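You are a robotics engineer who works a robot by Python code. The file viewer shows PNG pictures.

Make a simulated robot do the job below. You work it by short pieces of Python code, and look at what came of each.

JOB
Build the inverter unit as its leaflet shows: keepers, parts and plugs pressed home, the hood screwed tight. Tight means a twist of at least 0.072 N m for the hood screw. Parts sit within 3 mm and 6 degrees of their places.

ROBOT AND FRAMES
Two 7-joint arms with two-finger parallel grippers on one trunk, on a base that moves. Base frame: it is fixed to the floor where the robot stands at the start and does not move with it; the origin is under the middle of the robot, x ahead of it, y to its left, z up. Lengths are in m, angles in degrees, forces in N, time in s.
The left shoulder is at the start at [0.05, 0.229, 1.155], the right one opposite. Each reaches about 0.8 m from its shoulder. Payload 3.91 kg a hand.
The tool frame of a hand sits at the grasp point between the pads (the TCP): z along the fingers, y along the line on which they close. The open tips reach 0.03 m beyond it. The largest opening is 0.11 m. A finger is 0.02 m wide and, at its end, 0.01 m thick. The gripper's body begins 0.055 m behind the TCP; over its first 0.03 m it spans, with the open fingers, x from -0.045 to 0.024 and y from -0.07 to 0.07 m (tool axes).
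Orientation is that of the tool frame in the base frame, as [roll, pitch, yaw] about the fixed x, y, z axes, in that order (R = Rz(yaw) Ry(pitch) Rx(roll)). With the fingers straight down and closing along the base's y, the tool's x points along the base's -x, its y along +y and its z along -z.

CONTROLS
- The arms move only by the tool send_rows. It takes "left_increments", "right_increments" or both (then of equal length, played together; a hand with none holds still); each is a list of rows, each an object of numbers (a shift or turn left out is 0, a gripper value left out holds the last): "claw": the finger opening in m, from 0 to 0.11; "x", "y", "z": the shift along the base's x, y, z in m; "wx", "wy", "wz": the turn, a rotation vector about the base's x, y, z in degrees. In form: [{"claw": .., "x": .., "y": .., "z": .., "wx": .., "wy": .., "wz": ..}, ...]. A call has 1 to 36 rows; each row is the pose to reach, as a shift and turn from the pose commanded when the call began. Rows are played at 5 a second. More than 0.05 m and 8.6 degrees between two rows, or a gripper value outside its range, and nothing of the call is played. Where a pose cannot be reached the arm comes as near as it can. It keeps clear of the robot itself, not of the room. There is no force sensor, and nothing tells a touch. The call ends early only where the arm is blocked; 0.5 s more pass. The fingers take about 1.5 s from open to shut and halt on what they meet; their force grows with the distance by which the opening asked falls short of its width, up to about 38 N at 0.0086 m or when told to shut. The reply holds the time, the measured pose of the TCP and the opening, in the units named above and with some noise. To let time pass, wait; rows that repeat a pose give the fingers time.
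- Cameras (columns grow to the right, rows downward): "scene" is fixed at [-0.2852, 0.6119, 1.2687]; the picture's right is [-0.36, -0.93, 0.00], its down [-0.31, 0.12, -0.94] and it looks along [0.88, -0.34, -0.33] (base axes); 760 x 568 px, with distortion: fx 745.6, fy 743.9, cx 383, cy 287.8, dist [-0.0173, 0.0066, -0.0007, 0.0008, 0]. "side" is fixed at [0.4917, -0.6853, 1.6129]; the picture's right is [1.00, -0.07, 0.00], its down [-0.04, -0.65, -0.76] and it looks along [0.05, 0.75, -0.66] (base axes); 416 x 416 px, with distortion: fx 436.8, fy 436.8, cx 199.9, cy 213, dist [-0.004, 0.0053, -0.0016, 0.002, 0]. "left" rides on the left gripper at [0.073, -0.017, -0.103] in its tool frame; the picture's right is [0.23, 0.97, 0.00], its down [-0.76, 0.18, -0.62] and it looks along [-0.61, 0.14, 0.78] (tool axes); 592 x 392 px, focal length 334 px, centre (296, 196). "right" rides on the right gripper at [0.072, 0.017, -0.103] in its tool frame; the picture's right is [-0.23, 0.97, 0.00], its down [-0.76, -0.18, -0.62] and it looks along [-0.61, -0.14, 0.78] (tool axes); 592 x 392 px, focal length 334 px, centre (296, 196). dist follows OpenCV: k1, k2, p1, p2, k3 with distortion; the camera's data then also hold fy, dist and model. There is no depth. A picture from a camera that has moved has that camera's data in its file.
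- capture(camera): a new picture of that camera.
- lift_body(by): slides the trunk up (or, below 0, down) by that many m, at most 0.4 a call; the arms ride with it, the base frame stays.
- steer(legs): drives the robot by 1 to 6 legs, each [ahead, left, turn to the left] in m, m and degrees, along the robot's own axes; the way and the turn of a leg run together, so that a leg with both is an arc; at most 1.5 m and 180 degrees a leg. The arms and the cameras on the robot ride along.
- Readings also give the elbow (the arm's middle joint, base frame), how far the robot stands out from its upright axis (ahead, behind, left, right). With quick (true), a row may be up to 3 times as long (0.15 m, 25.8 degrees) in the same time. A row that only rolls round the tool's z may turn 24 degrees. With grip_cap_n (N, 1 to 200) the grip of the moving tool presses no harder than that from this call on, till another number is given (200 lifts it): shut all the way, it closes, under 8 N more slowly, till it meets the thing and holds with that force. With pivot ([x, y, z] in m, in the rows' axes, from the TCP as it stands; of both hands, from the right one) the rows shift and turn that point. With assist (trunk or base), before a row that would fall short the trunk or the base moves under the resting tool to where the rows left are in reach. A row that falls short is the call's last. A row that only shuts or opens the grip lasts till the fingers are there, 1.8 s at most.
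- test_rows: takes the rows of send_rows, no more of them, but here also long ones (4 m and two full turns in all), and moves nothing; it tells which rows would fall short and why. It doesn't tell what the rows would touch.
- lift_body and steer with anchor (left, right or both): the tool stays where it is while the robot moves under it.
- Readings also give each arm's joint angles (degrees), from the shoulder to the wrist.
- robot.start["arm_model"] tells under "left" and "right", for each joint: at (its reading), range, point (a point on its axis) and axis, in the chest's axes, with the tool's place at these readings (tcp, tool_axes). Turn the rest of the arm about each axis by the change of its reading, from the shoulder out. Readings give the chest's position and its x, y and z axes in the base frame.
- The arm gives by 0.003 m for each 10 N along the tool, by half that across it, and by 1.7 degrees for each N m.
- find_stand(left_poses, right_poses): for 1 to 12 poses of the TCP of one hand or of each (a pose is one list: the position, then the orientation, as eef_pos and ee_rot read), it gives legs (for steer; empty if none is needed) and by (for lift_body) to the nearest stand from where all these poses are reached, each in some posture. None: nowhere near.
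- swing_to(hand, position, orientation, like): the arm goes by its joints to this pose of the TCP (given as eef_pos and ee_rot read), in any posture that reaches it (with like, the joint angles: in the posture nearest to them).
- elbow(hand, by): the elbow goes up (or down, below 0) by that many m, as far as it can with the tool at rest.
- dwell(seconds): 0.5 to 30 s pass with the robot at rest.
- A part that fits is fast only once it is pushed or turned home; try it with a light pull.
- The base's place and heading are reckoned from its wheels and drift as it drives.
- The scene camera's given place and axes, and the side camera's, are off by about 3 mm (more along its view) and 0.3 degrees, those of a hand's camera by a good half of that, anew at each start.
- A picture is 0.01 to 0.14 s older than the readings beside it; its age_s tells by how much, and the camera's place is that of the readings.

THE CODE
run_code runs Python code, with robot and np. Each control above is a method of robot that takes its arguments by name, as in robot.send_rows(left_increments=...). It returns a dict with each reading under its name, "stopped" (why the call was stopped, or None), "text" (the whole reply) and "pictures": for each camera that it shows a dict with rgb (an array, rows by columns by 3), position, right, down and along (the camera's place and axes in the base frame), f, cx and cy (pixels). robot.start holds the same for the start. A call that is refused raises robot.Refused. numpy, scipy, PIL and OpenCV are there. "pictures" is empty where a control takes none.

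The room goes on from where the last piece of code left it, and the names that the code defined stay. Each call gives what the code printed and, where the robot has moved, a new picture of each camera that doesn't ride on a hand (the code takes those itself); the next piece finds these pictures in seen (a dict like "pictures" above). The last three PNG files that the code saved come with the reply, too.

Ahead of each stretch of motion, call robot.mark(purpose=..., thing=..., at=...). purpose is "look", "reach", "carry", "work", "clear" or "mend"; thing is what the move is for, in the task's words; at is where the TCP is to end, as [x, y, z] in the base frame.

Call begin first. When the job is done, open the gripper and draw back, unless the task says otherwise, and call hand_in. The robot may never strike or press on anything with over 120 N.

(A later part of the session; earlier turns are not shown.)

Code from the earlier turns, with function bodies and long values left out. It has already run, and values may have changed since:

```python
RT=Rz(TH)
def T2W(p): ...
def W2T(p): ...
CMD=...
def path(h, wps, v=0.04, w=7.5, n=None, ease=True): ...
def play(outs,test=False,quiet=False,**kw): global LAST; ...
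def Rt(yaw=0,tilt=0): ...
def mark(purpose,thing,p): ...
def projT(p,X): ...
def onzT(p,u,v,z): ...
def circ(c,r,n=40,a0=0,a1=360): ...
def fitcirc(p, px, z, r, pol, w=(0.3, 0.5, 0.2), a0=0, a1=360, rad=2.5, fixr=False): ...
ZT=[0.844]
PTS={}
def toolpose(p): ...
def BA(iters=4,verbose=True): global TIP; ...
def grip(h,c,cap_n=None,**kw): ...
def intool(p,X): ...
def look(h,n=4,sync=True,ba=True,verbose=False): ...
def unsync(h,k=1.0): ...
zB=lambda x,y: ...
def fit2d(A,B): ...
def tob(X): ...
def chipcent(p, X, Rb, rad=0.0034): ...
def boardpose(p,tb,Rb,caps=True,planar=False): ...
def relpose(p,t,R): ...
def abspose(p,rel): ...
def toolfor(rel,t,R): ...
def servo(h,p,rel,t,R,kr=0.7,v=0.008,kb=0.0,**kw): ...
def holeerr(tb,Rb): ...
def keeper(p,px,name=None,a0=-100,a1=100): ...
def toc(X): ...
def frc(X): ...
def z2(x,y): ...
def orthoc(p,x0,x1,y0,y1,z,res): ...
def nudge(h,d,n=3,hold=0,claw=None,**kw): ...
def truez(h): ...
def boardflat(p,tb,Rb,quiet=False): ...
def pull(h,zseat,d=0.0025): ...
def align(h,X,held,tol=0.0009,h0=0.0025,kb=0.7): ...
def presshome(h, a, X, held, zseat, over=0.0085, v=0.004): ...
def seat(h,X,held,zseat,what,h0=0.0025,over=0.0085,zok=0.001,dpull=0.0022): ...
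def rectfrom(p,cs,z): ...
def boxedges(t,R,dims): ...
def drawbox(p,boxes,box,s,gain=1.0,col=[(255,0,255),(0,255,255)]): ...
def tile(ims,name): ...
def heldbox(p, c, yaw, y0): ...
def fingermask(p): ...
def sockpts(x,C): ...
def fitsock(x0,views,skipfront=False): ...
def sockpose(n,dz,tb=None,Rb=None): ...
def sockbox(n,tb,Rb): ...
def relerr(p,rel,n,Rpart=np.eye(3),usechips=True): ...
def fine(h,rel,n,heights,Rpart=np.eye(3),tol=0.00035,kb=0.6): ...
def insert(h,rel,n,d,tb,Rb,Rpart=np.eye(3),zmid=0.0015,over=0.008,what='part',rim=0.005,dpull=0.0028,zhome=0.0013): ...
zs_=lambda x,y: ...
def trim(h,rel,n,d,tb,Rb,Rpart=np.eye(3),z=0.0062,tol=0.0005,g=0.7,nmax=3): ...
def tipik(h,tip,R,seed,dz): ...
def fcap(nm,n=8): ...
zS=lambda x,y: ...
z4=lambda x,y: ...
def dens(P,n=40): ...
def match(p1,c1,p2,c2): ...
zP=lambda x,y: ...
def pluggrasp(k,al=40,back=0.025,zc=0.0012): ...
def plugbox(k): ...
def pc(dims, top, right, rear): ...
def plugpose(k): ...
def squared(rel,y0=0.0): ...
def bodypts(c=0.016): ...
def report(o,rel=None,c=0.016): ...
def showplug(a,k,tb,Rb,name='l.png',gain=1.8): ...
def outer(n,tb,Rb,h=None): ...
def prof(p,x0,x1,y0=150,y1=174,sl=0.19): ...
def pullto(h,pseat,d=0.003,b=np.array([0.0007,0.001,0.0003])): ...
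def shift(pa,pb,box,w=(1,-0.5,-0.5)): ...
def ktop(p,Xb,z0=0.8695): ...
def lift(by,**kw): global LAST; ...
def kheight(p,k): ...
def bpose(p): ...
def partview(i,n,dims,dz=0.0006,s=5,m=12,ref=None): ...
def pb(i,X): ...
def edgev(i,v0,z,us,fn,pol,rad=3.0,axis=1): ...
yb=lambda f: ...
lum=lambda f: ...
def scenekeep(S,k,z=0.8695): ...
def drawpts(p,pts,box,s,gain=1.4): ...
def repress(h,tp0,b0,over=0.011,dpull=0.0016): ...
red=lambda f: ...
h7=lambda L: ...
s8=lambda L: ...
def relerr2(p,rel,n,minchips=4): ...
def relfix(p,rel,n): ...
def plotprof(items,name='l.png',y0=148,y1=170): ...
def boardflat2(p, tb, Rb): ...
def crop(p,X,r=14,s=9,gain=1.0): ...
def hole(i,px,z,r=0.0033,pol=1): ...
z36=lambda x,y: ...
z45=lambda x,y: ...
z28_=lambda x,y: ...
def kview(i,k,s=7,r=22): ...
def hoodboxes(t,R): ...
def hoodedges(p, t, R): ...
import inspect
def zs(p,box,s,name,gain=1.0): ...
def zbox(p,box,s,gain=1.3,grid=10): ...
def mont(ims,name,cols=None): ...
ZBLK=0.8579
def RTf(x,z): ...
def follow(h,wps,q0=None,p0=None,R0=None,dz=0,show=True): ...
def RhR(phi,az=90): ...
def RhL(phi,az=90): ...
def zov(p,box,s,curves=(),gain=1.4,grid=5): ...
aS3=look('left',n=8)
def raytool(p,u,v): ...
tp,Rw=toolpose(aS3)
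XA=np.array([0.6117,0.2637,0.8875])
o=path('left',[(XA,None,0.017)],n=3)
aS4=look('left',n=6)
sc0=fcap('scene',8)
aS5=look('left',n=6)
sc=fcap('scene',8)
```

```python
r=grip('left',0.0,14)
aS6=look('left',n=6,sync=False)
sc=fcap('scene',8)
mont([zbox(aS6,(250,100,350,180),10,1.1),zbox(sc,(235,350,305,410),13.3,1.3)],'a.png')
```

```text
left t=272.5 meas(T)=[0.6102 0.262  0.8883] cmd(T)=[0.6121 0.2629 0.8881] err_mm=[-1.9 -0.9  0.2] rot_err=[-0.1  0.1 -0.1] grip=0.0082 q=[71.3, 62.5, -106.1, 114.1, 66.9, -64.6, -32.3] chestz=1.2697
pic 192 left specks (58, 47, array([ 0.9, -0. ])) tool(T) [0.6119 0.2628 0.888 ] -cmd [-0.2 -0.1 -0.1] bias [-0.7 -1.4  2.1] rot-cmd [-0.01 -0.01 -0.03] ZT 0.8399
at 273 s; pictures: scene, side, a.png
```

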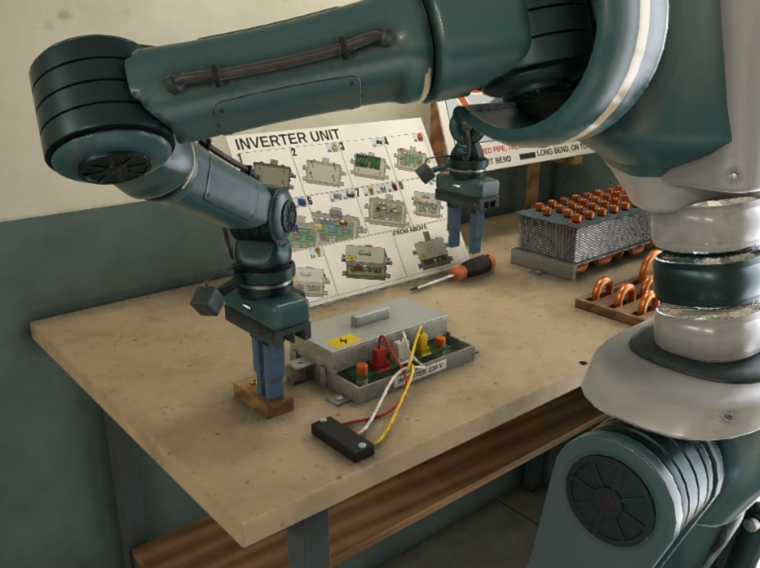

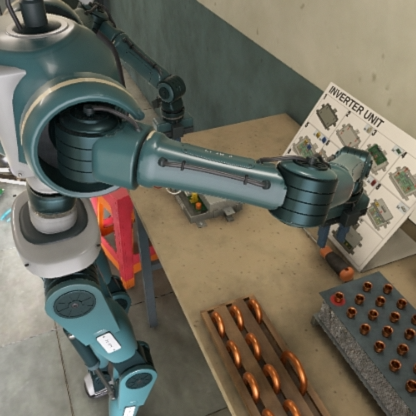

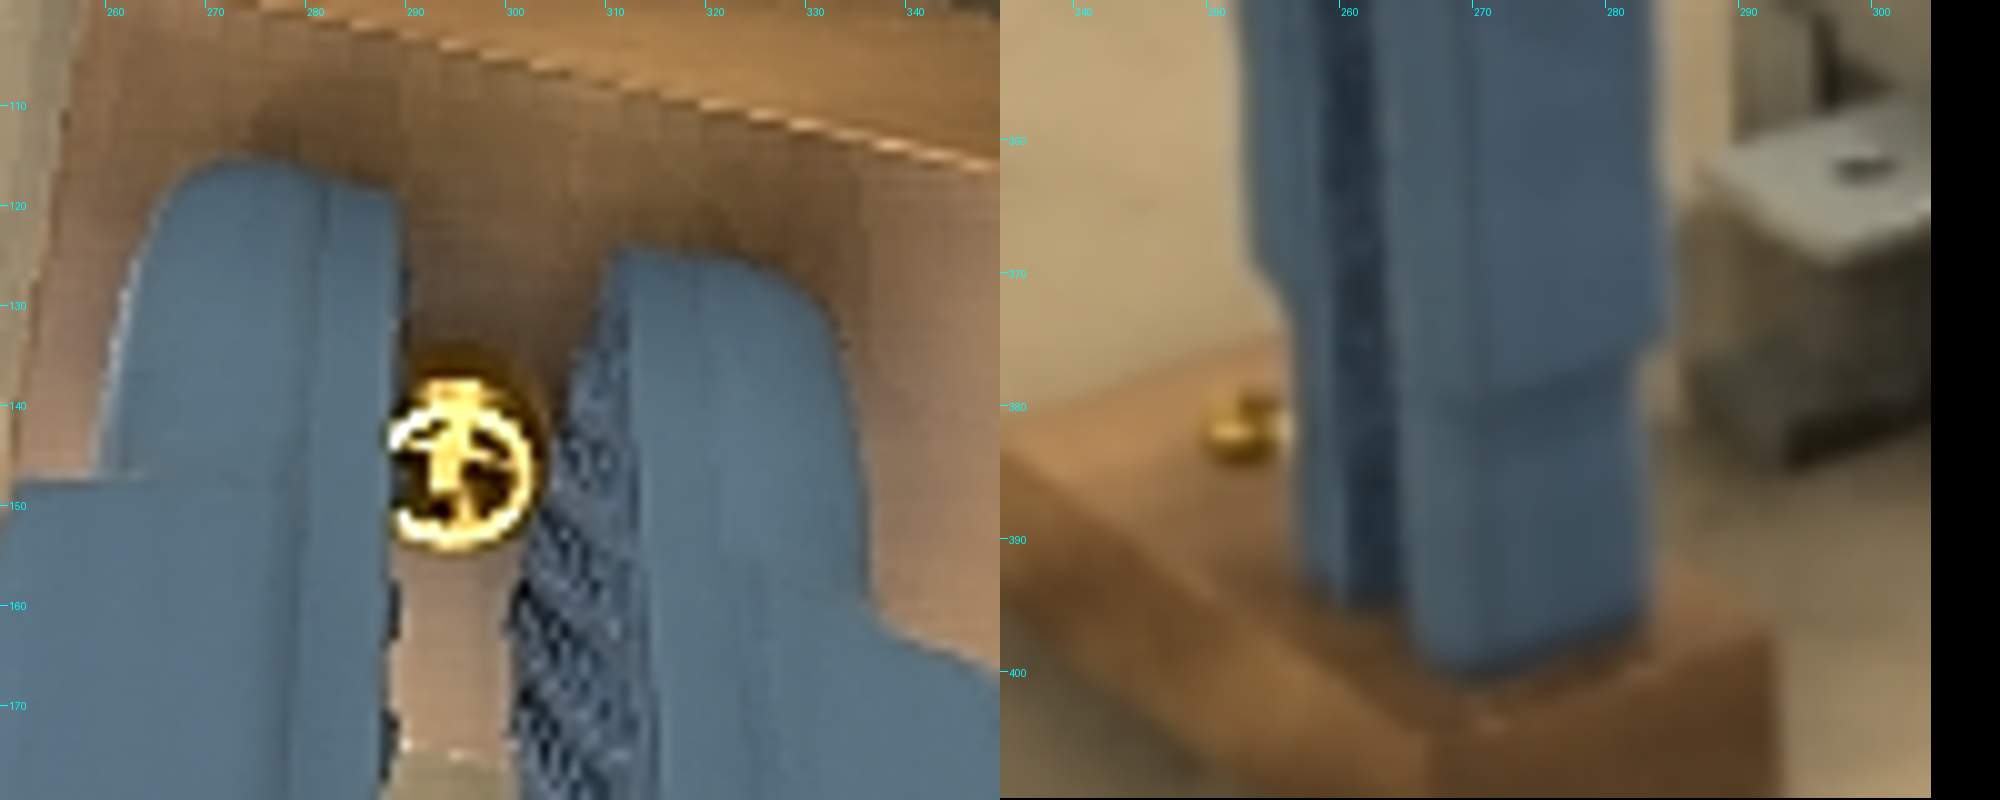

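```python
bL=PTS['bossL']; t0=W2T(CMD['left'][0])
XL=np.array([bL[0],bL[1]+0.0017,0.915])
mark('carry','hood screw',[XL[0],XL[1],0.899])
o=path('left',[(t0+[0,0,0.018],None,None)],v=0.005,ease=False)
sv=[x.copy() if hasattr(x,'copy') else x for x in CMD['left']]
CMD['left']=[o[-1][0],o[-1][1],o[-1][2]]
o2=path('left',[(t0+[0.003,-0.004,0.029],None,None),(XL+[-0.004,0.006,0.003],None,None),(XL,Rt(-90.5),None)],v=0.018)
CMD['left']=sv
o=o+o2
for p,R,c in o: print(W2T(p).round(4))
r=play({'left':o})
aS7=look('left',n=8)
sc=fcap('scene',8)
mont([zbox(aS7,(250,80,350,180),9,1.1),zbox(sc,(270,325,330,385),15,1.4)],'a.png')
```

```text
[0.6121 0.2629 0.8926]
[0.6121 0.2629 0.8971]
[0.6121 0.2629 0.9016]
[0.6121 0.2629 0.9061]
[0.6133 0.2614 0.9124]
[0.6179 0.2546 0.9173]
[0.6251 0.2421 0.9177]
[0.6337 0.2264 0.9179]
[0.6427 0.2104 0.918 ]
[0.6504 0.1976 0.9175]
[0.6532 0.1935 0.915 ]
left t=275.3 meas(T)=[0.6535 0.1924 0.912 ] cmd(T)=[0.6532 0.1935 0.915 ] err_mm=[ 0.3 -1.1 -3. ] rot_err=[0.1 0.1 0. ] grip=0.0081 q=[73.4, 49.6, -101.4, 108.9, 71.2, -71.4, -27.2] chestz=1.2696
pic 193 left specks (80, 50, array([-0.5,  1.2])) tool(T) [0.6538 0.1938 0.9126] -cmd [ 0.6  0.3 -2.4] bias [ 0.  -1.1 -0.2] rot-cmd [0.1  0.06 0.01] ZT 0.8399
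at 275 s; pictures: scene, side, a.png
```

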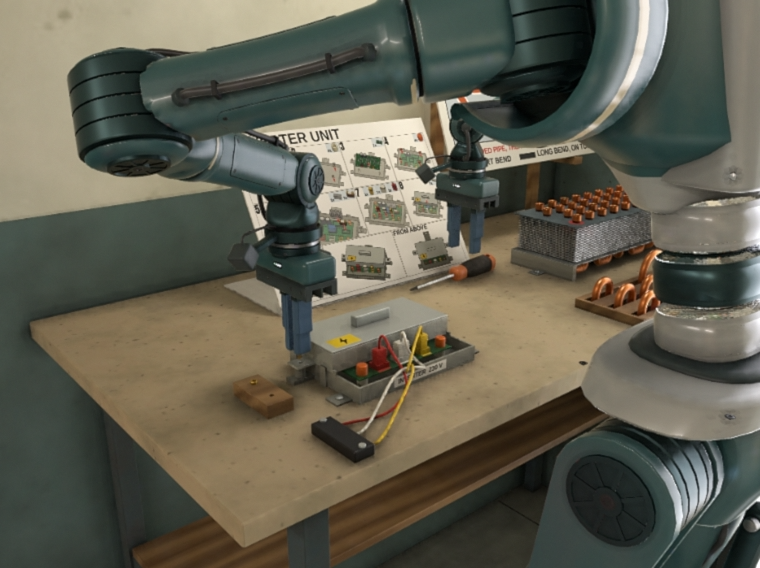

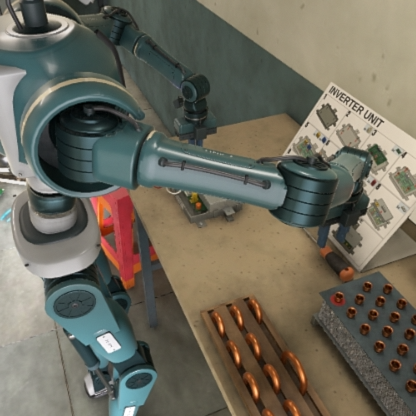

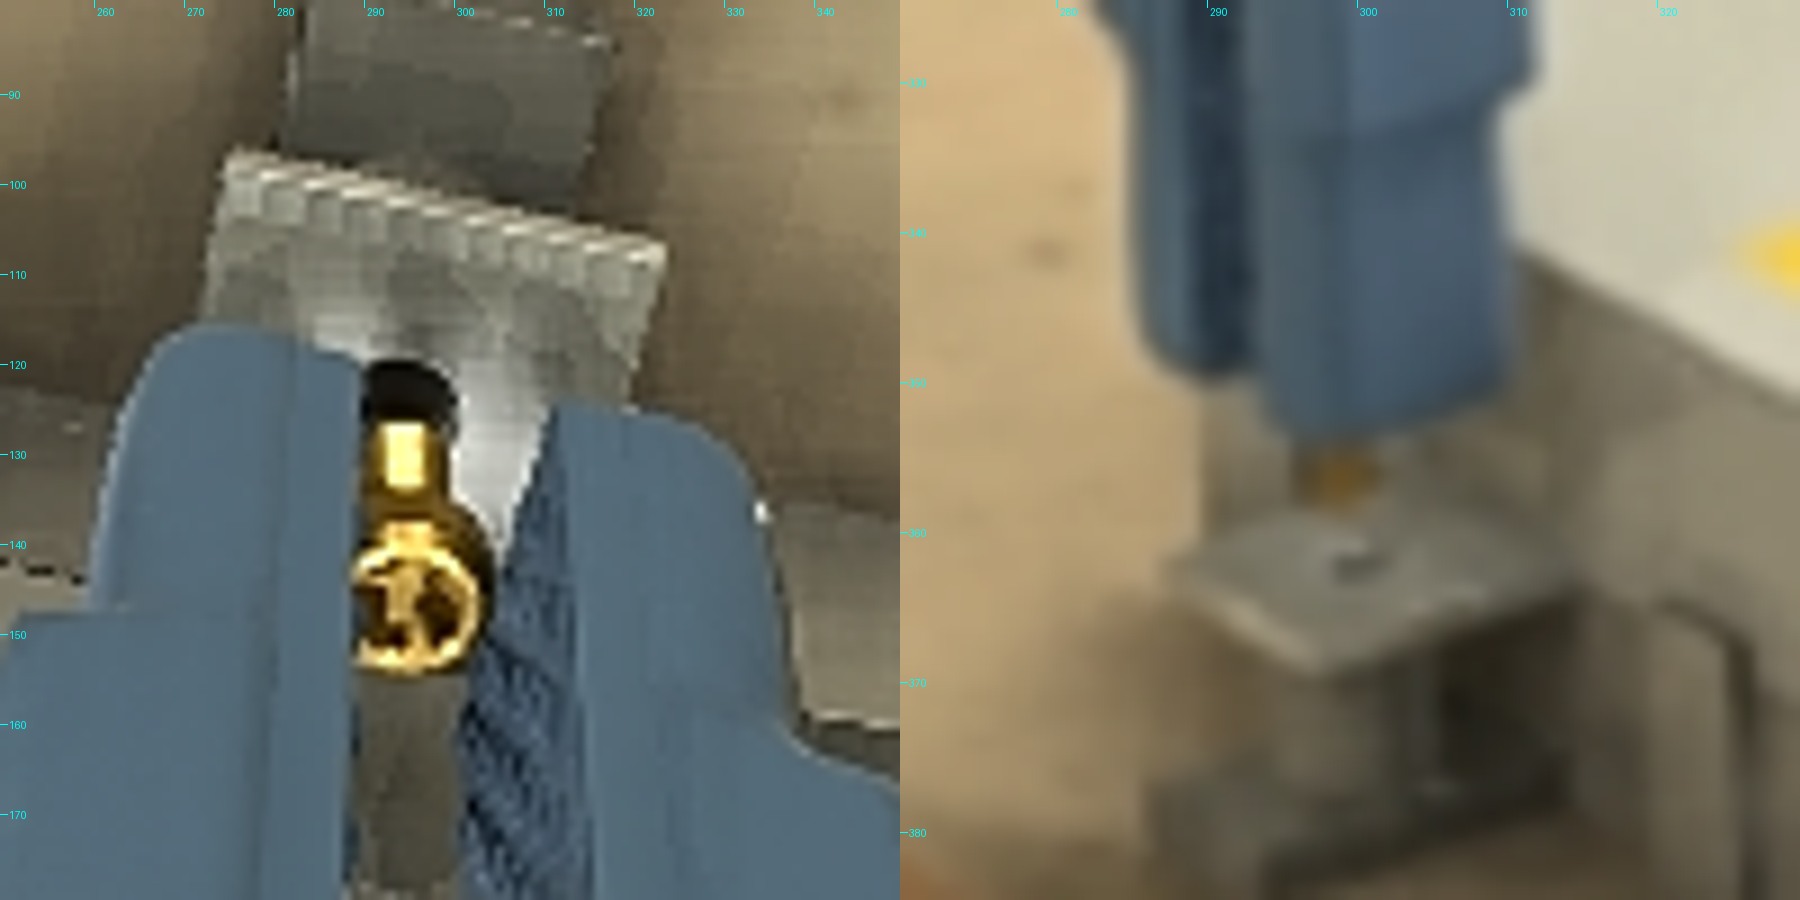

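```python
def toolpts(p,X):
    tp,Rw=toolpose(p); return np.array([W2T(T2W(tp)+Rw@x) for x in np.atleast_2d(X)])
hA=intool(aS6,PTS['sA']); print(hA)
print('head',projT(aS7,toolpts(aS7,hA)))
for L in (0.010,0.012,0.014):
    X=toolpts(aS7,[hA+[0.0024,0,0.004+L],hA+[0,0,0.004+L]])
    print(L,projT(aS7,X).round(1).tolist(),projT(sc,X).round(1).tolist(),X[1])
print('ear hole', projT(sc,bL+[0,0,0.002]), projT(aS7,bL+[0,0,0.002]))
print(fitcirc(aS7,(294.5,125.5),0.864,0.00335,1,a0=20,a1=130,fixr=True))
cs=[toolpts(aS7,circ(hA+[0,0,0.004+0.012],0.0024,24)),circ(bL+[0,0,0.002],0.00335,24),toolpts(aS7,circ(hA+[0,0,0.004],0.0045,24)),toolpts(aS7,circ(hA,0.0035,24))]
mont([zov(aS7,(275,110,315,160),18,cs,1.1),zov(sc,(285,340,315,375),25,cs,1.6)],'a.png')
```

```text
[-0.0015  0.0003  0.026 ]
head [[295.6275 147.1826]]
0.01 [[296.8, 127.8], [295.6, 132.2]] [[297.1, 356.3], [298.7, 355.8]] [0.654  0.1924 0.8726]
0.012 [[296.7, 125.8], [295.6, 130.2]] [[297.2, 357.7], [298.8, 357.2]] [0.654  0.1924 0.8706]
0.014 [[296.7, 123.9], [295.6, 128.3]] [[297.2, 359.1], [298.8, 358.6]] [0.654  0.1924 0.8686]
ear hole [[299.6709 362.0156]] [[293.7331 124.5968]]
(array([293.8013, 125.5573]), array([0.6533, 0.1913, 0.864 ]), 0.00335, 0.060488373332983354)
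at 275 s; pictures: a.png
```

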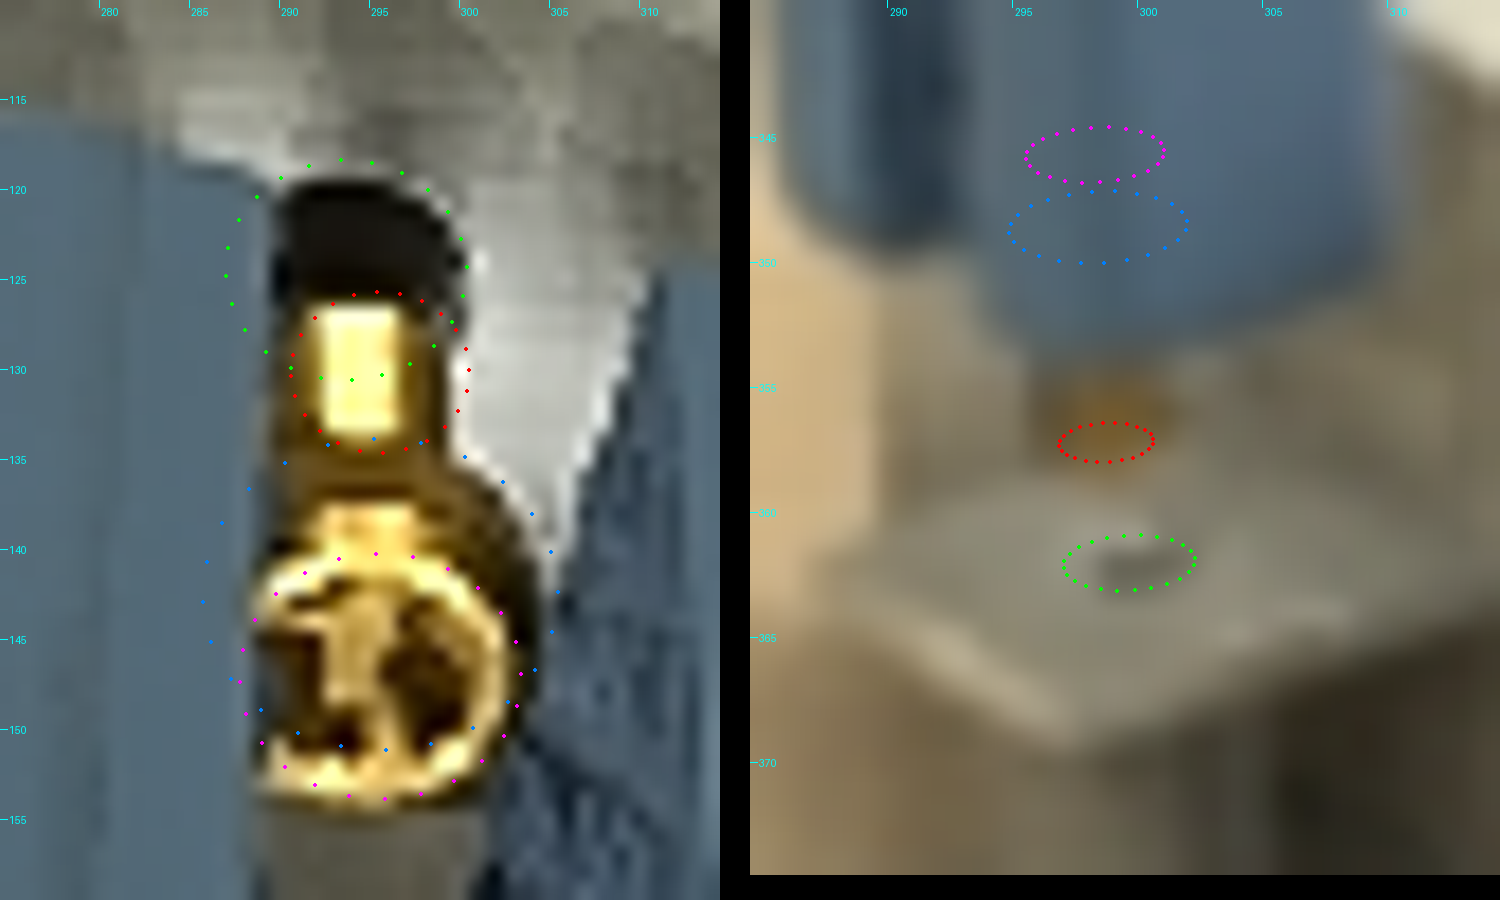

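```python
hA=hA+np.array([0,-0.00045,0]); TIP=hA+[0,0,0.016]
r=nudge('left',[-0.0003,-0.0007,-0.006],n=3)
aS8=look('left',n=8)
sc=fcap('scene',8)
print('tip',toolpts(aS8,TIP),bL)
cs=[toolpts(aS8,circ(TIP,0.0024,24)),circ(bL+[0,0,0.002],0.00335,24),toolpts(aS8,circ(hA+[0,0,0.004],0.0045,24)),toolpts(aS8,circ(hA,0.0035,24))]
mont([zov(aS8,(275,110,315,160),18,cs,1.1),zov(sc,(285,340,315,375),25,cs,1.6)],'a.png')
```

```text
left t=276.2 meas(T)=[0.6532 0.1929 0.9068] cmd(T)=[0.6535 0.1931 0.9066] err_mm=[-0.3 -0.1  0.2] rot_err=[ 0.1 -0.   0. ] grip=0.0081 q=[72.8, 49.2, -101.6, 108.3, 70.6, -70.8, -27.1] chestz=1.2696
pic 194 left specks (77, 59, array([-0.2, -0.1])) tool(T) [0.6537 0.1934 0.9067] -cmd [0.3 0.3 0.1] bias [ 0.3 -0.8 -0.1] rot-cmd [0.13 0.05 0.05] ZT 0.8399
tip [[0.6634 0.1941 0.8776]] [0.6532 0.1918 0.8619]
at 276 s; pictures: scene, side, a.png
```

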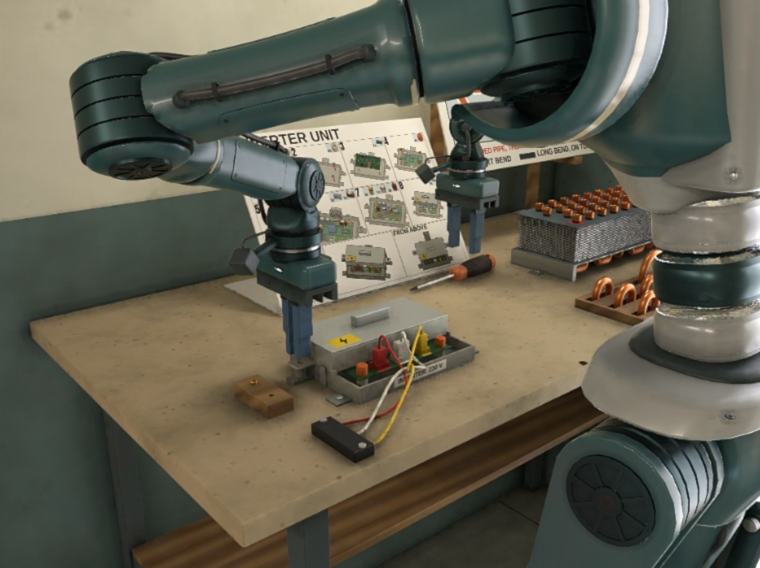

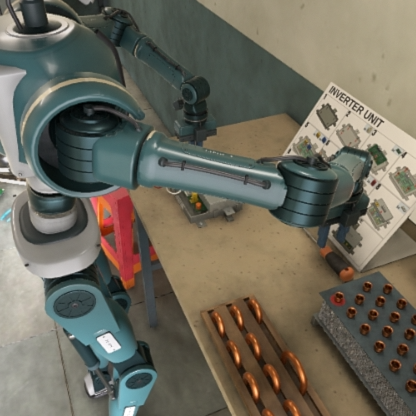

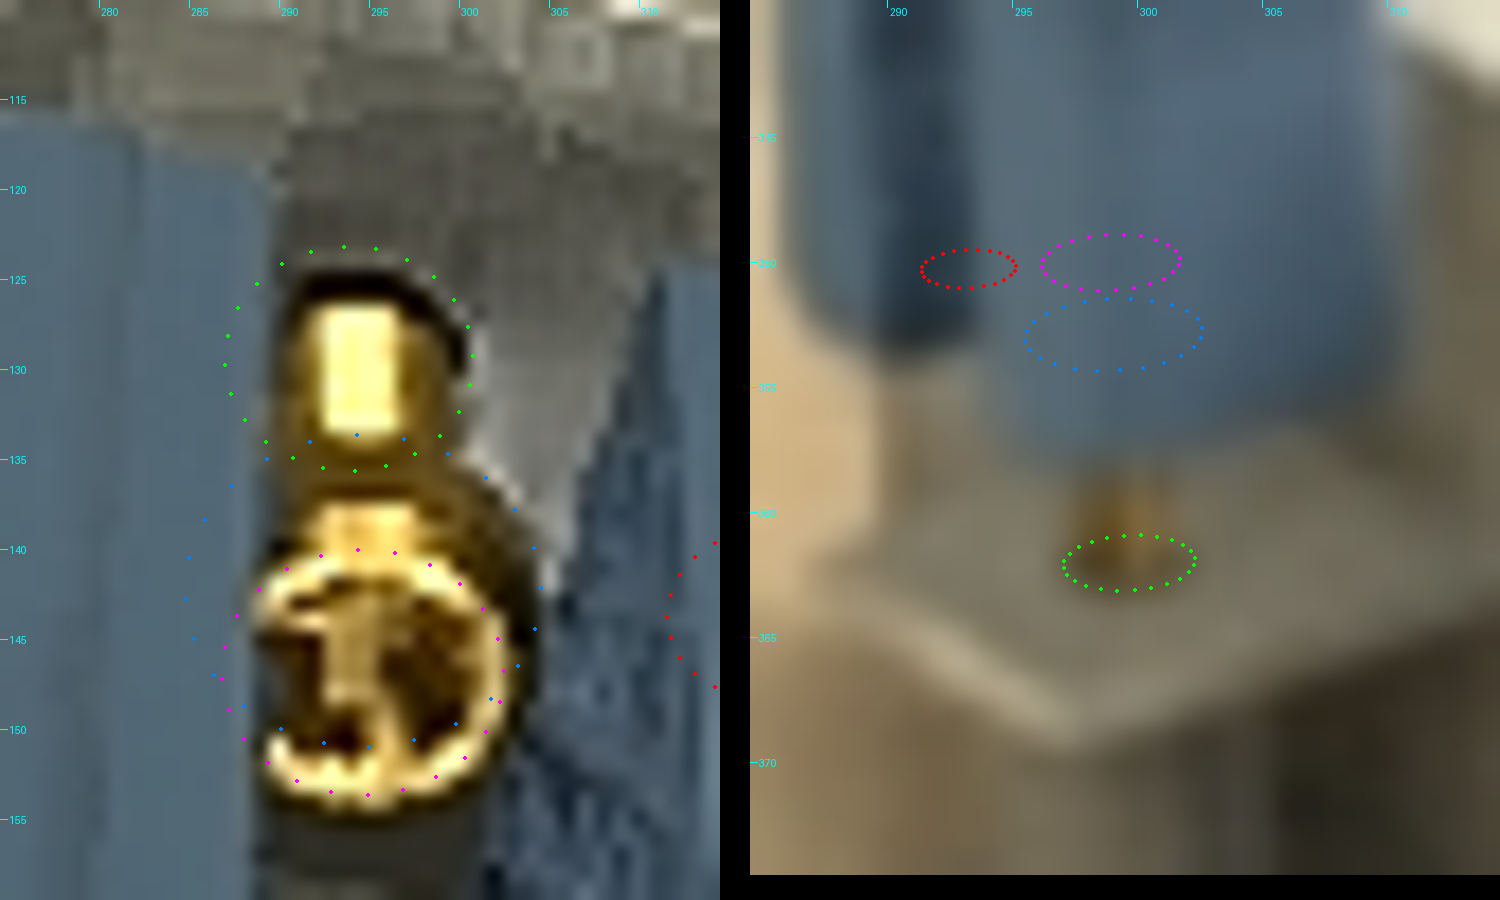

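```python
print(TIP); s=inspect.getsource(BA); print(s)
STIP=hA+[0,0,0.016]; print(toolpts(aS8,STIP),bL)
```

```text
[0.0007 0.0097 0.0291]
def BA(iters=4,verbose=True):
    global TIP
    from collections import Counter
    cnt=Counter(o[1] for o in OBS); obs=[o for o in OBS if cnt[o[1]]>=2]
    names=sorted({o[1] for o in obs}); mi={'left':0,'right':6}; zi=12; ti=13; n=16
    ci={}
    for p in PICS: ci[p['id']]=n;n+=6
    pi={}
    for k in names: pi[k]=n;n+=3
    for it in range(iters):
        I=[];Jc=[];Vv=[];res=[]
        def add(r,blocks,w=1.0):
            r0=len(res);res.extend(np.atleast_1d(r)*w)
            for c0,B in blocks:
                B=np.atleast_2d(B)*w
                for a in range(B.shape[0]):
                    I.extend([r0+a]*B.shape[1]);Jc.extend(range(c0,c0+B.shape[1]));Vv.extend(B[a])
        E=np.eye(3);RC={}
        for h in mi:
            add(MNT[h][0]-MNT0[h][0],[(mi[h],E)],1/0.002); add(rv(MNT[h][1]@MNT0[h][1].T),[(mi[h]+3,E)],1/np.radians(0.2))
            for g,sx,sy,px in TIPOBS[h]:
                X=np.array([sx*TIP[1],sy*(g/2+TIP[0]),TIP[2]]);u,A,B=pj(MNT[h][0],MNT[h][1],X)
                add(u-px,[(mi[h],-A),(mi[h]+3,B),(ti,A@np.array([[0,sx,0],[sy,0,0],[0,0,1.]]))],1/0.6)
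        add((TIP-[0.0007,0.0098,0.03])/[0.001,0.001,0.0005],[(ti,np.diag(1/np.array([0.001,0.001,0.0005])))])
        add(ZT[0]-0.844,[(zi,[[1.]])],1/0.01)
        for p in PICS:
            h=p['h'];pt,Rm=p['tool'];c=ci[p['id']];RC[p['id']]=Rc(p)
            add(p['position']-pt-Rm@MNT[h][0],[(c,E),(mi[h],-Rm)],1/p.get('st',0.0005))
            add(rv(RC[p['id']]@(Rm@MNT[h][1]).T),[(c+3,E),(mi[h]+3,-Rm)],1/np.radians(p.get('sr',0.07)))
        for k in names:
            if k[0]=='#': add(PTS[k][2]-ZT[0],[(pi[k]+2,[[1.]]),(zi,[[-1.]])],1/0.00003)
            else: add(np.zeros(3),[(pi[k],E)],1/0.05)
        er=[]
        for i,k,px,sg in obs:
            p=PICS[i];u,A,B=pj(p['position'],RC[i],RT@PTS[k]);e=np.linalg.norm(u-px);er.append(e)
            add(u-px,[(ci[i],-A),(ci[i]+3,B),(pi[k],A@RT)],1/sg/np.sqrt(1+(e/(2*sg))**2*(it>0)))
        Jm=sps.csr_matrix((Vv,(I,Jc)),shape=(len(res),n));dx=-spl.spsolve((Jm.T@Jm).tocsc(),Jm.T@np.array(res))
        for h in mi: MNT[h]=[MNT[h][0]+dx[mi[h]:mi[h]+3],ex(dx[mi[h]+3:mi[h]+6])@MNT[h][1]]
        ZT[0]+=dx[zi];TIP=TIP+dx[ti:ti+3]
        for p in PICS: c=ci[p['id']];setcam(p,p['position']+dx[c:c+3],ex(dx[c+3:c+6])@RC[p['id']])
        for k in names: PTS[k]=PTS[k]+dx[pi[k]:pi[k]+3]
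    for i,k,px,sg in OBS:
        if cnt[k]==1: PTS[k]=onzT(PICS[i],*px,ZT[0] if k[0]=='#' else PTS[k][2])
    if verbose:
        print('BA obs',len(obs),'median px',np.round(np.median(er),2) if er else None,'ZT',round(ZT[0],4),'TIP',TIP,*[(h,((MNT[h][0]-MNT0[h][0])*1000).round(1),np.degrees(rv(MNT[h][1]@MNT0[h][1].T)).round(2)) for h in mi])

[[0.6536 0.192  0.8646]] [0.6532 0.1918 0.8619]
at 276 s; pictures: none, as the robot has not moved
```

```python
sc0=sc
r=nudge('left',[-0.0004,-0.0002,-0.005],n=4)
aS9=look('left',n=8,sync=False)
sc=fcap('scene',8)
print('tip',toolpts(aS9,STIP),bL, 'head shift',shift(aS8,aS9,(290,137,304,155),w=(0.5,0.5,-0.5)),'finger',shift(sc0,sc,(283,325,313,345),w=(-0.5,-0.5,1)))
cs=[toolpts(aS9,circ(STIP,0.0024,24)),circ(bL+[0,0,0.002],0.00335,24),toolpts(aS9,circ(hA+[0,0,0.004],0.0045,24)),toolpts(aS9,circ(hA,0.0035,24))]
mont([zov(aS9,(275,110,315,160),18,cs,1.1),zov(sc,(285,340,315,375),25,cs,1.6)],'a.png')
```

```text
left t=277.3 meas(T)=[0.6526 0.1933 0.9014] cmd(T)=[0.6533 0.1932 0.9017] err_mm=[-0.8  0.1 -0.3] rot_err=[ 0.1 -0.   0. ] grip=0.0081 q=[72.3, 49.1, -101.8, 108.2, 70.1, -70.4, -27.0] chestz=1.2697
pic 195 left specks (75, 51, array([ 0.3, -1.2])) tool(T) [0.6529 0.1933 0.9028] -cmd [-0.4  0.1  1.2] bias [-0.1 -0.6  1. ] rot-cmd [ 0.05 -0.05  0.03] ZT 0.8399
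tip [[0.6528 0.1919 0.8608]] [0.6532 0.1918 0.8619] head shift [ 0.01 -0.01] finger [0.62 2.6 ]
at 277 s; pictures: scene, side, a.png
```

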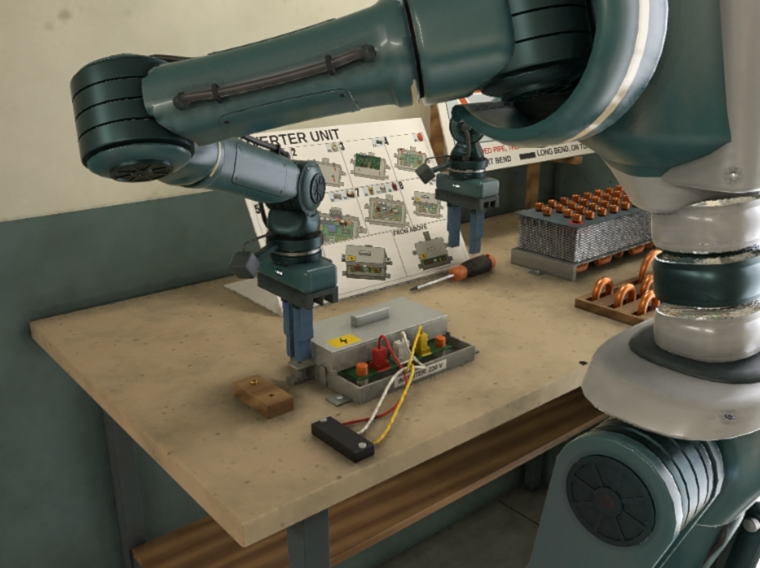

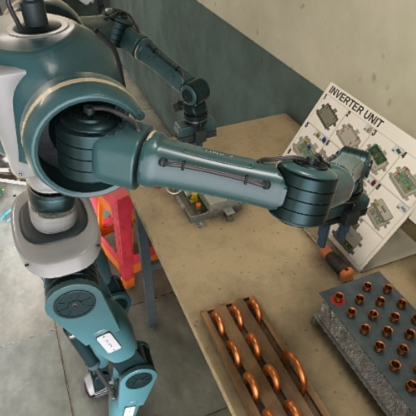

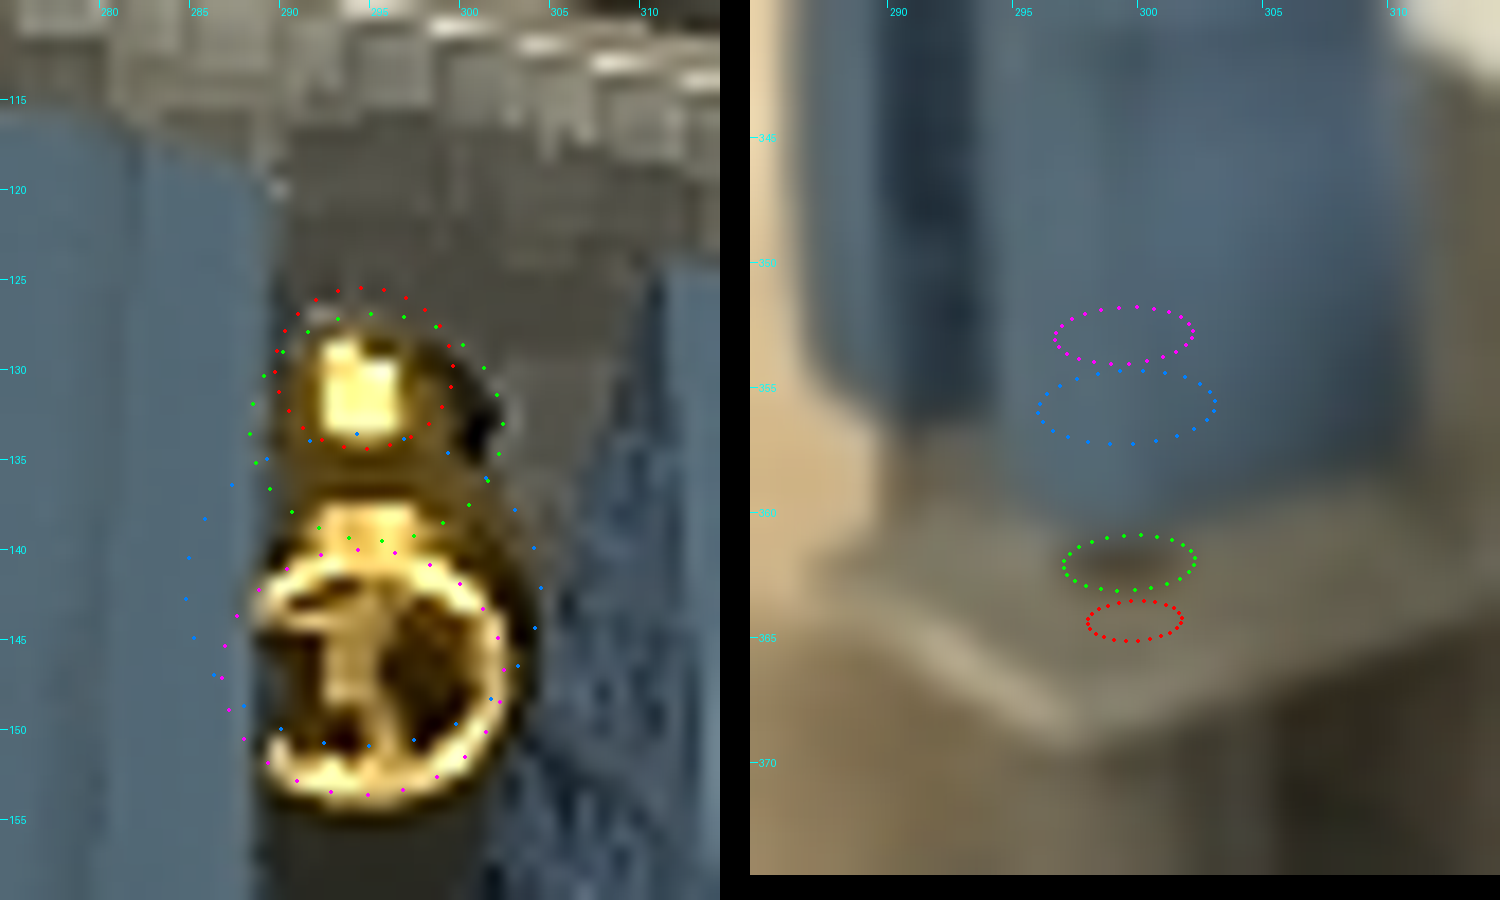

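```python
sc0=sc
r=nudge('left',[0.0002,0,-0.003],n=3)
aS10=look('left',n=8,sync=False)
sc=fcap('scene',8)
print('tip',toolpts(aS10,STIP),bL, 'head shift',shift(aS8,aS10,(290,137,304,155),w=(0.5,0.5,-0.5)),'finger',shift(sc0,sc,(283,325,313,345),w=(-0.5,-0.5,1)))
cs=[toolpts(aS10,circ(STIP,0.0024,24)),circ(bL+[0,0,0.002],0.00335,24),toolpts(aS10,circ(hA+[0,0,0.004],0.0045,24)),toolpts(aS10,circ(hA,0.0035,24))]
mont([zov(aS10,(275,110,315,160),18,cs,1.1),zov(sc,(285,340,315,375),25,cs,1.6)],'a.png')
```

```text
left t=278.1 meas(T)=[0.6517 0.1928 0.899 ] cmd(T)=[0.6535 0.1932 0.8987] err_mm=[-1.9 -0.3  0.3] rot_err=[ 0.2 -0.1 -0. ] grip=0.0081 q=[71.9, 48.9, -101.9, 107.7, 69.7, -70.1, -27.0] chestz=1.2696
pic 196 left specks (63, 49, array([-0.3,  0.3])) tool(T) [0.6531 0.1933 0.8994] -cmd [-0.4  0.1  0.8] bias [-0.1 -0.6  0.6] rot-cmd [ 0.18 -0.07  0.06] ZT 0.8399
tip [[0.653  0.192  0.8574]] [0.6532 0.1918 0.8619] head shift [-0.01 -0.02] finger [-0.14  2.55]
at 278 s; pictures: scene, side, a.png
```

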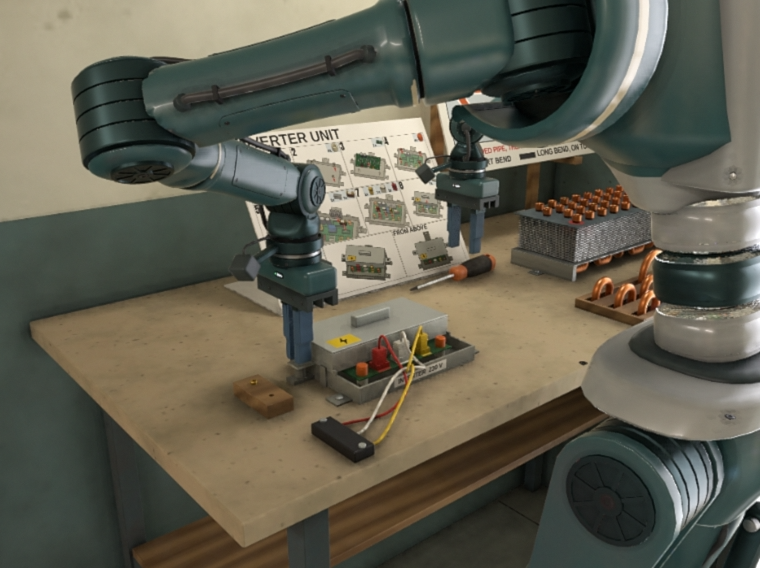

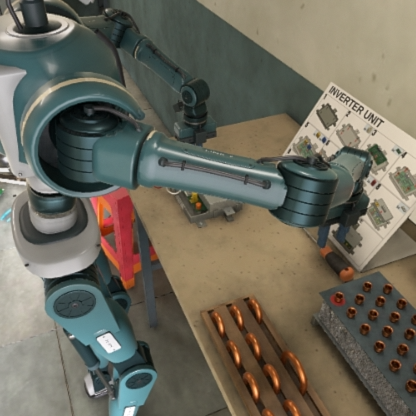

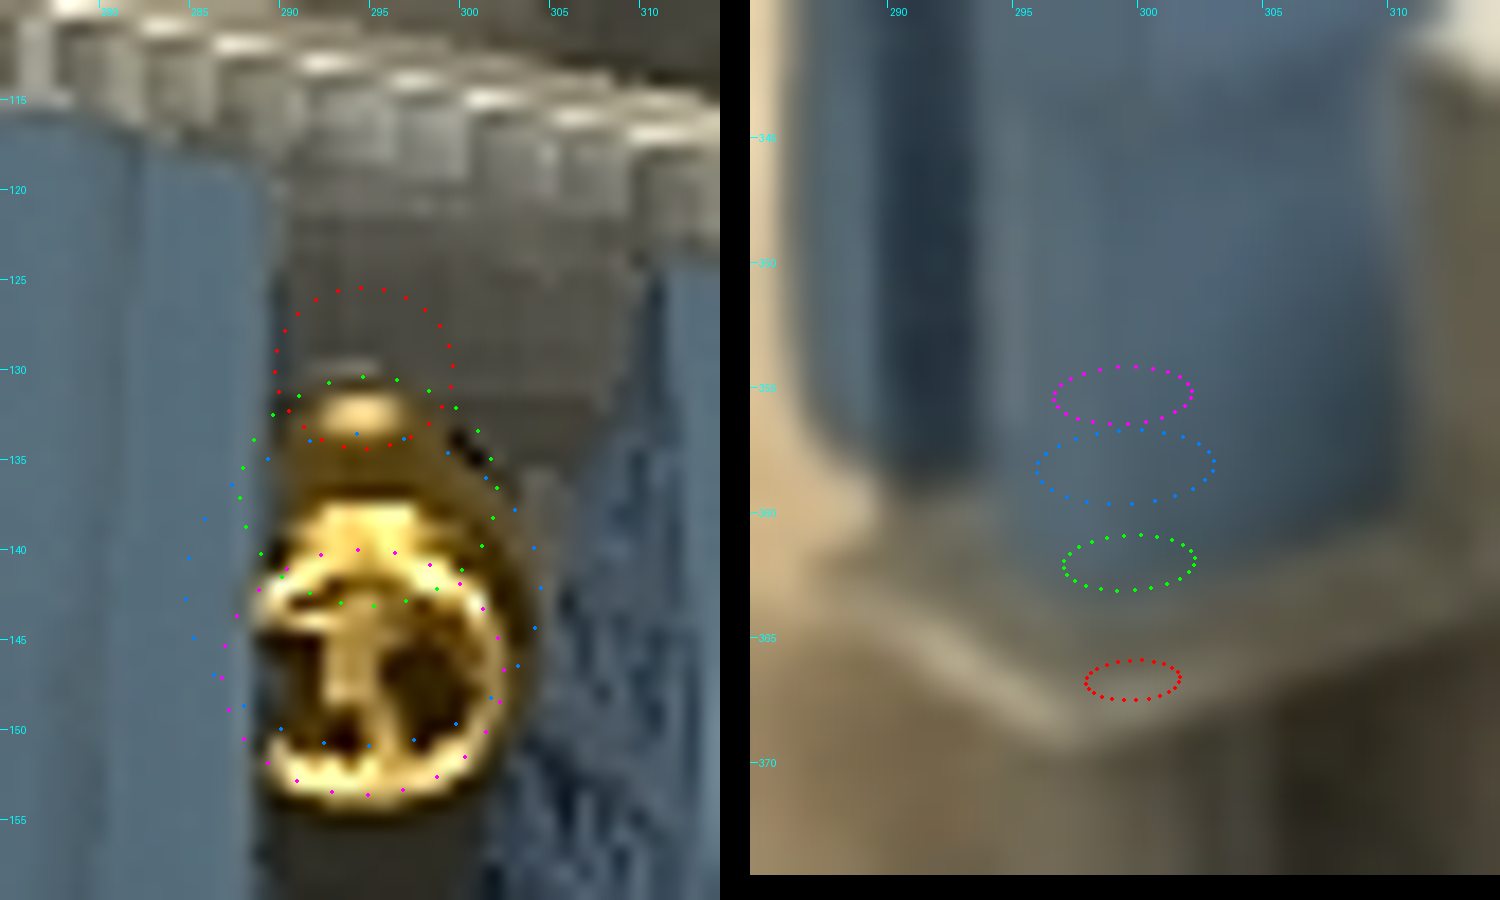

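```python
sc0=sc
r=nudge('left',[0.0001,-0.0001,-0.003],n=3)
aS11=look('left',n=8,sync=False)
sc=fcap('scene',8)
print('tip',toolpts(aS11,STIP),bL, 'head shift',shift(aS8,aS11,(290,137,304,155),w=(0.5,0.5,-0.5)),'finger',shift(sc0,sc,(283,325,313,345),w=(-0.5,-0.5,1)))
cs=[toolpts(aS11,circ(STIP,0.0024,24)),circ(bL+[0,0,0.002],0.00335,24),toolpts(aS11,circ(hA+[0,0,0.004],0.0045,24)),toolpts(aS11,circ(hA,0.0035,24))]
mont([zov(aS11,(275,110,315,160),18,cs,1.1),zov(sc,(285,340,315,375),25,cs,1.6)],'a.png')
```

```text
left t=278.8 meas(T)=[0.6525 0.1924 0.8985] cmd(T)=[0.6536 0.1931 0.8957] err_mm=[-1.2 -0.7  2.8] rot_err=[-0.  -0.2  0.1] grip=0.0081 q=[71.8, 48.9, -101.9, 107.6, 69.6, -69.8, -27.2] chestz=1.2697
pic 197 left specks (64, 50, array([-0.1,  0.2])) tool(T) [0.6535 0.1936 0.8983] -cmd [-0.2  0.5  2.7] bias [ 0.1 -0.3  2.5] rot-cmd [-0.02 -0.2   0.03] ZT 0.8399
tip [[0.6535 0.1921 0.8563]] [0.6532 0.1918 0.8619] head shift [-0.14 -0.24] finger [-0.23  1.06]
at 279 s; pictures: scene, side, a.png
```

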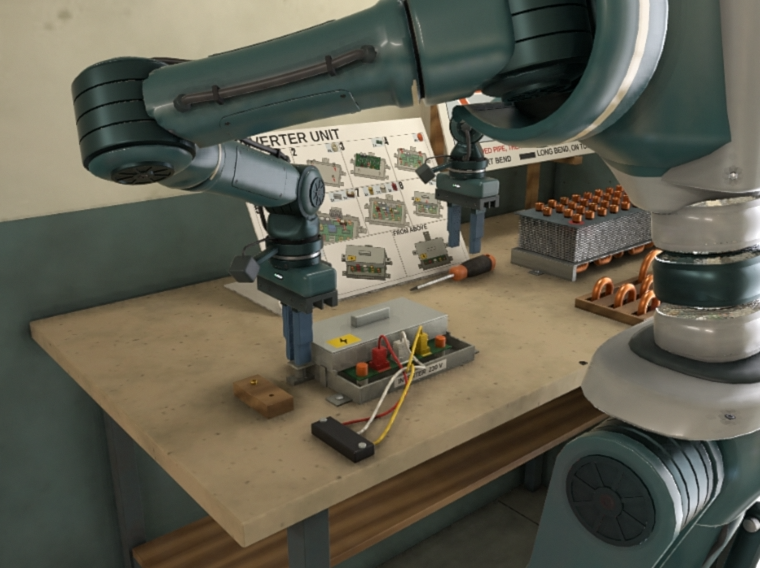

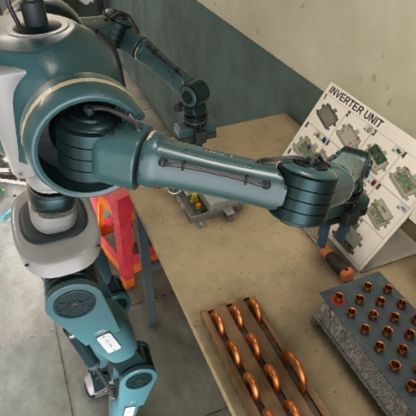

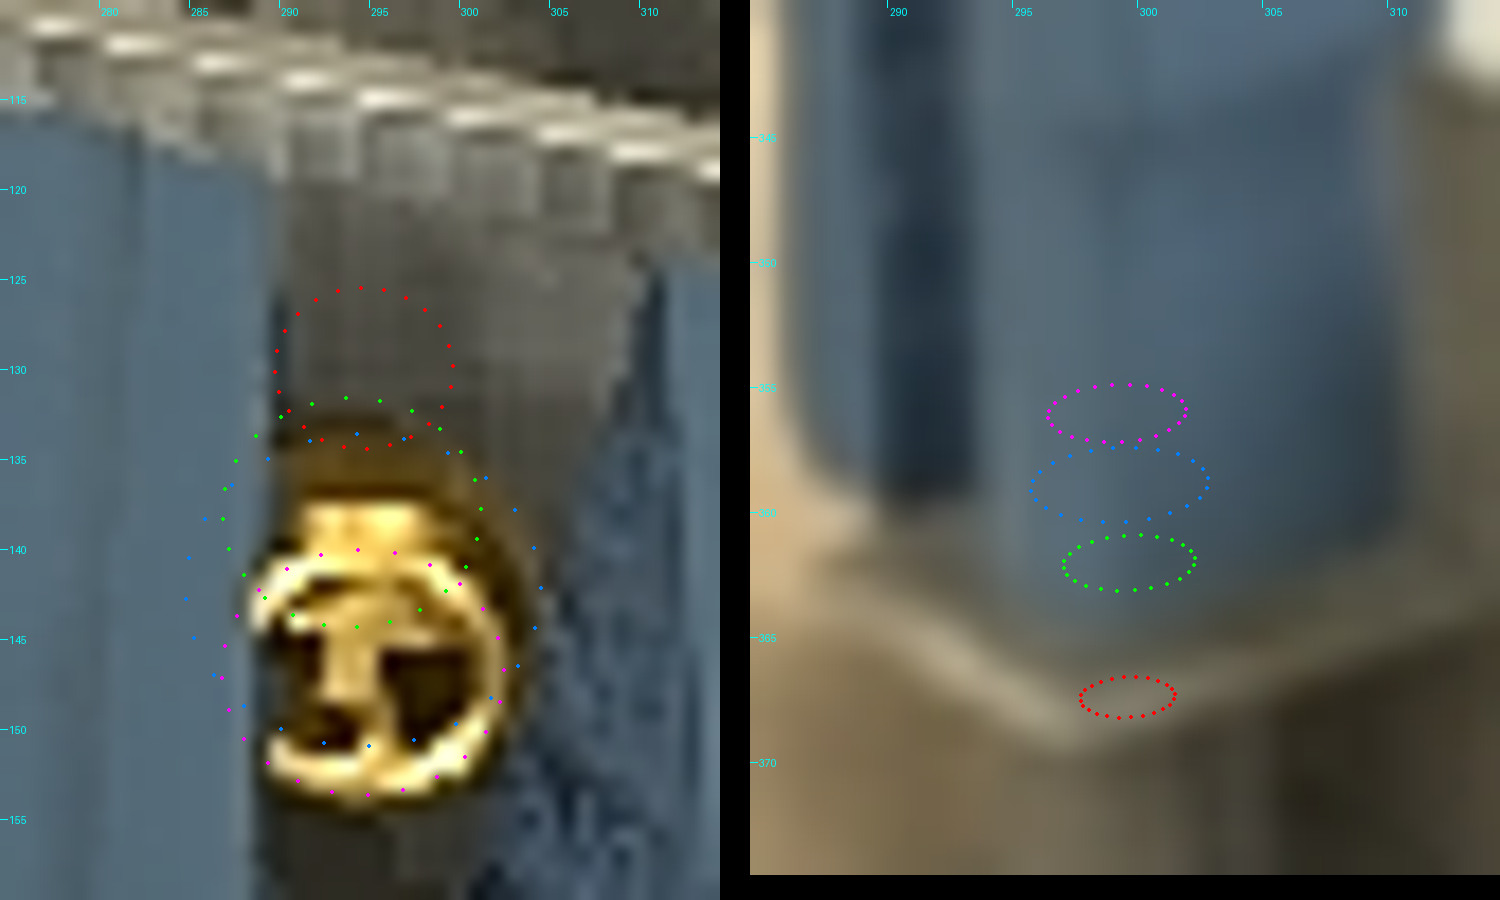

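```python
t0=W2T(CMD['left'][0])
mark('clear','hood screw',t0+[0,0,0.022])
o=[(T2W(t0+[0,0,0.0015]),CMD['left'][1],0.0),(T2W(t0+[0,0,0.0015]),CMD['left'][1],0.018)]
r=play({'left':o},grip_cap_n=14)
aS12=look('left',n=8,sync=False)
unsync('left')
RB=Rt(-10); xB=(RT.T@RB)[:,0]
XB=PTS['sB']+xB*0.002; XB[2]=0.8881
mark('reach','hood screw',XB)
t1=W2T(CMD['left'][0])
o=path('left',[(t1+[0,0.0005,0.014],None,None),(t1+[0,0.014,0.026],Rt(-84),None),(XB+[0,-0.004,0.028],Rt(-20),None),(XB+[0,0,0.0065],RB,None)],v=0.02,w=8)
for p,R,c in o: print(W2T(p).round(4),round(np.degrees(np.arctan2(*(RT.T@R)[[1,0],1]))-90))
r=play({'left':o},test=True)
mont([zbox(aS12,(265,110,325,170),14,1.1)],'a.png')
```

```text
left t=279.6 meas(T)=[0.6523 0.1926 0.8975] cmd(T)=[0.6536 0.1931 0.8972] err_mm=[-1.4 -0.4  0.3] rot_err=[ 0.3  0.2 -0.1] grip=0.0181 q=[71.7, 48.6, -102.0, 107.2, 69.8, -70.1, -27.3] chestz=1.2696
pic 198 left specks (68, 49, array([-0.5,  0.5])) tool(T) [0.6527 0.1935 0.8968] -cmd [-0.9  0.4 -0.4] bias [-0.6 -0.4 -0.5] rot-cmd [ 0.33  0.26 -0.01] ZT 0.8399
[0.6533 0.1939 0.9036] -91
[0.6533 0.1989 0.918 ] -88
[0.6533 0.2112 0.9233] -81
[0.6531 0.2189 0.9232] -74
[0.6527 0.2257 0.923 ] -67
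[0.6523 0.2319 0.9226] -60
[0.6517 0.2373 0.922 ] -53
[0.6511 0.2422 0.9213] -46
[0.6506 0.2466 0.9203] -40
[0.6502 0.2506 0.919 ] -33
[0.6499 0.2542 0.9175] -26
[0.6498 0.2577 0.9152] -19
[0.6498 0.2602 0.9007] -12
[0.6498 0.261  0.8946] -10
every row is in reach
at 280 s; pictures: scene, side, a.png
```

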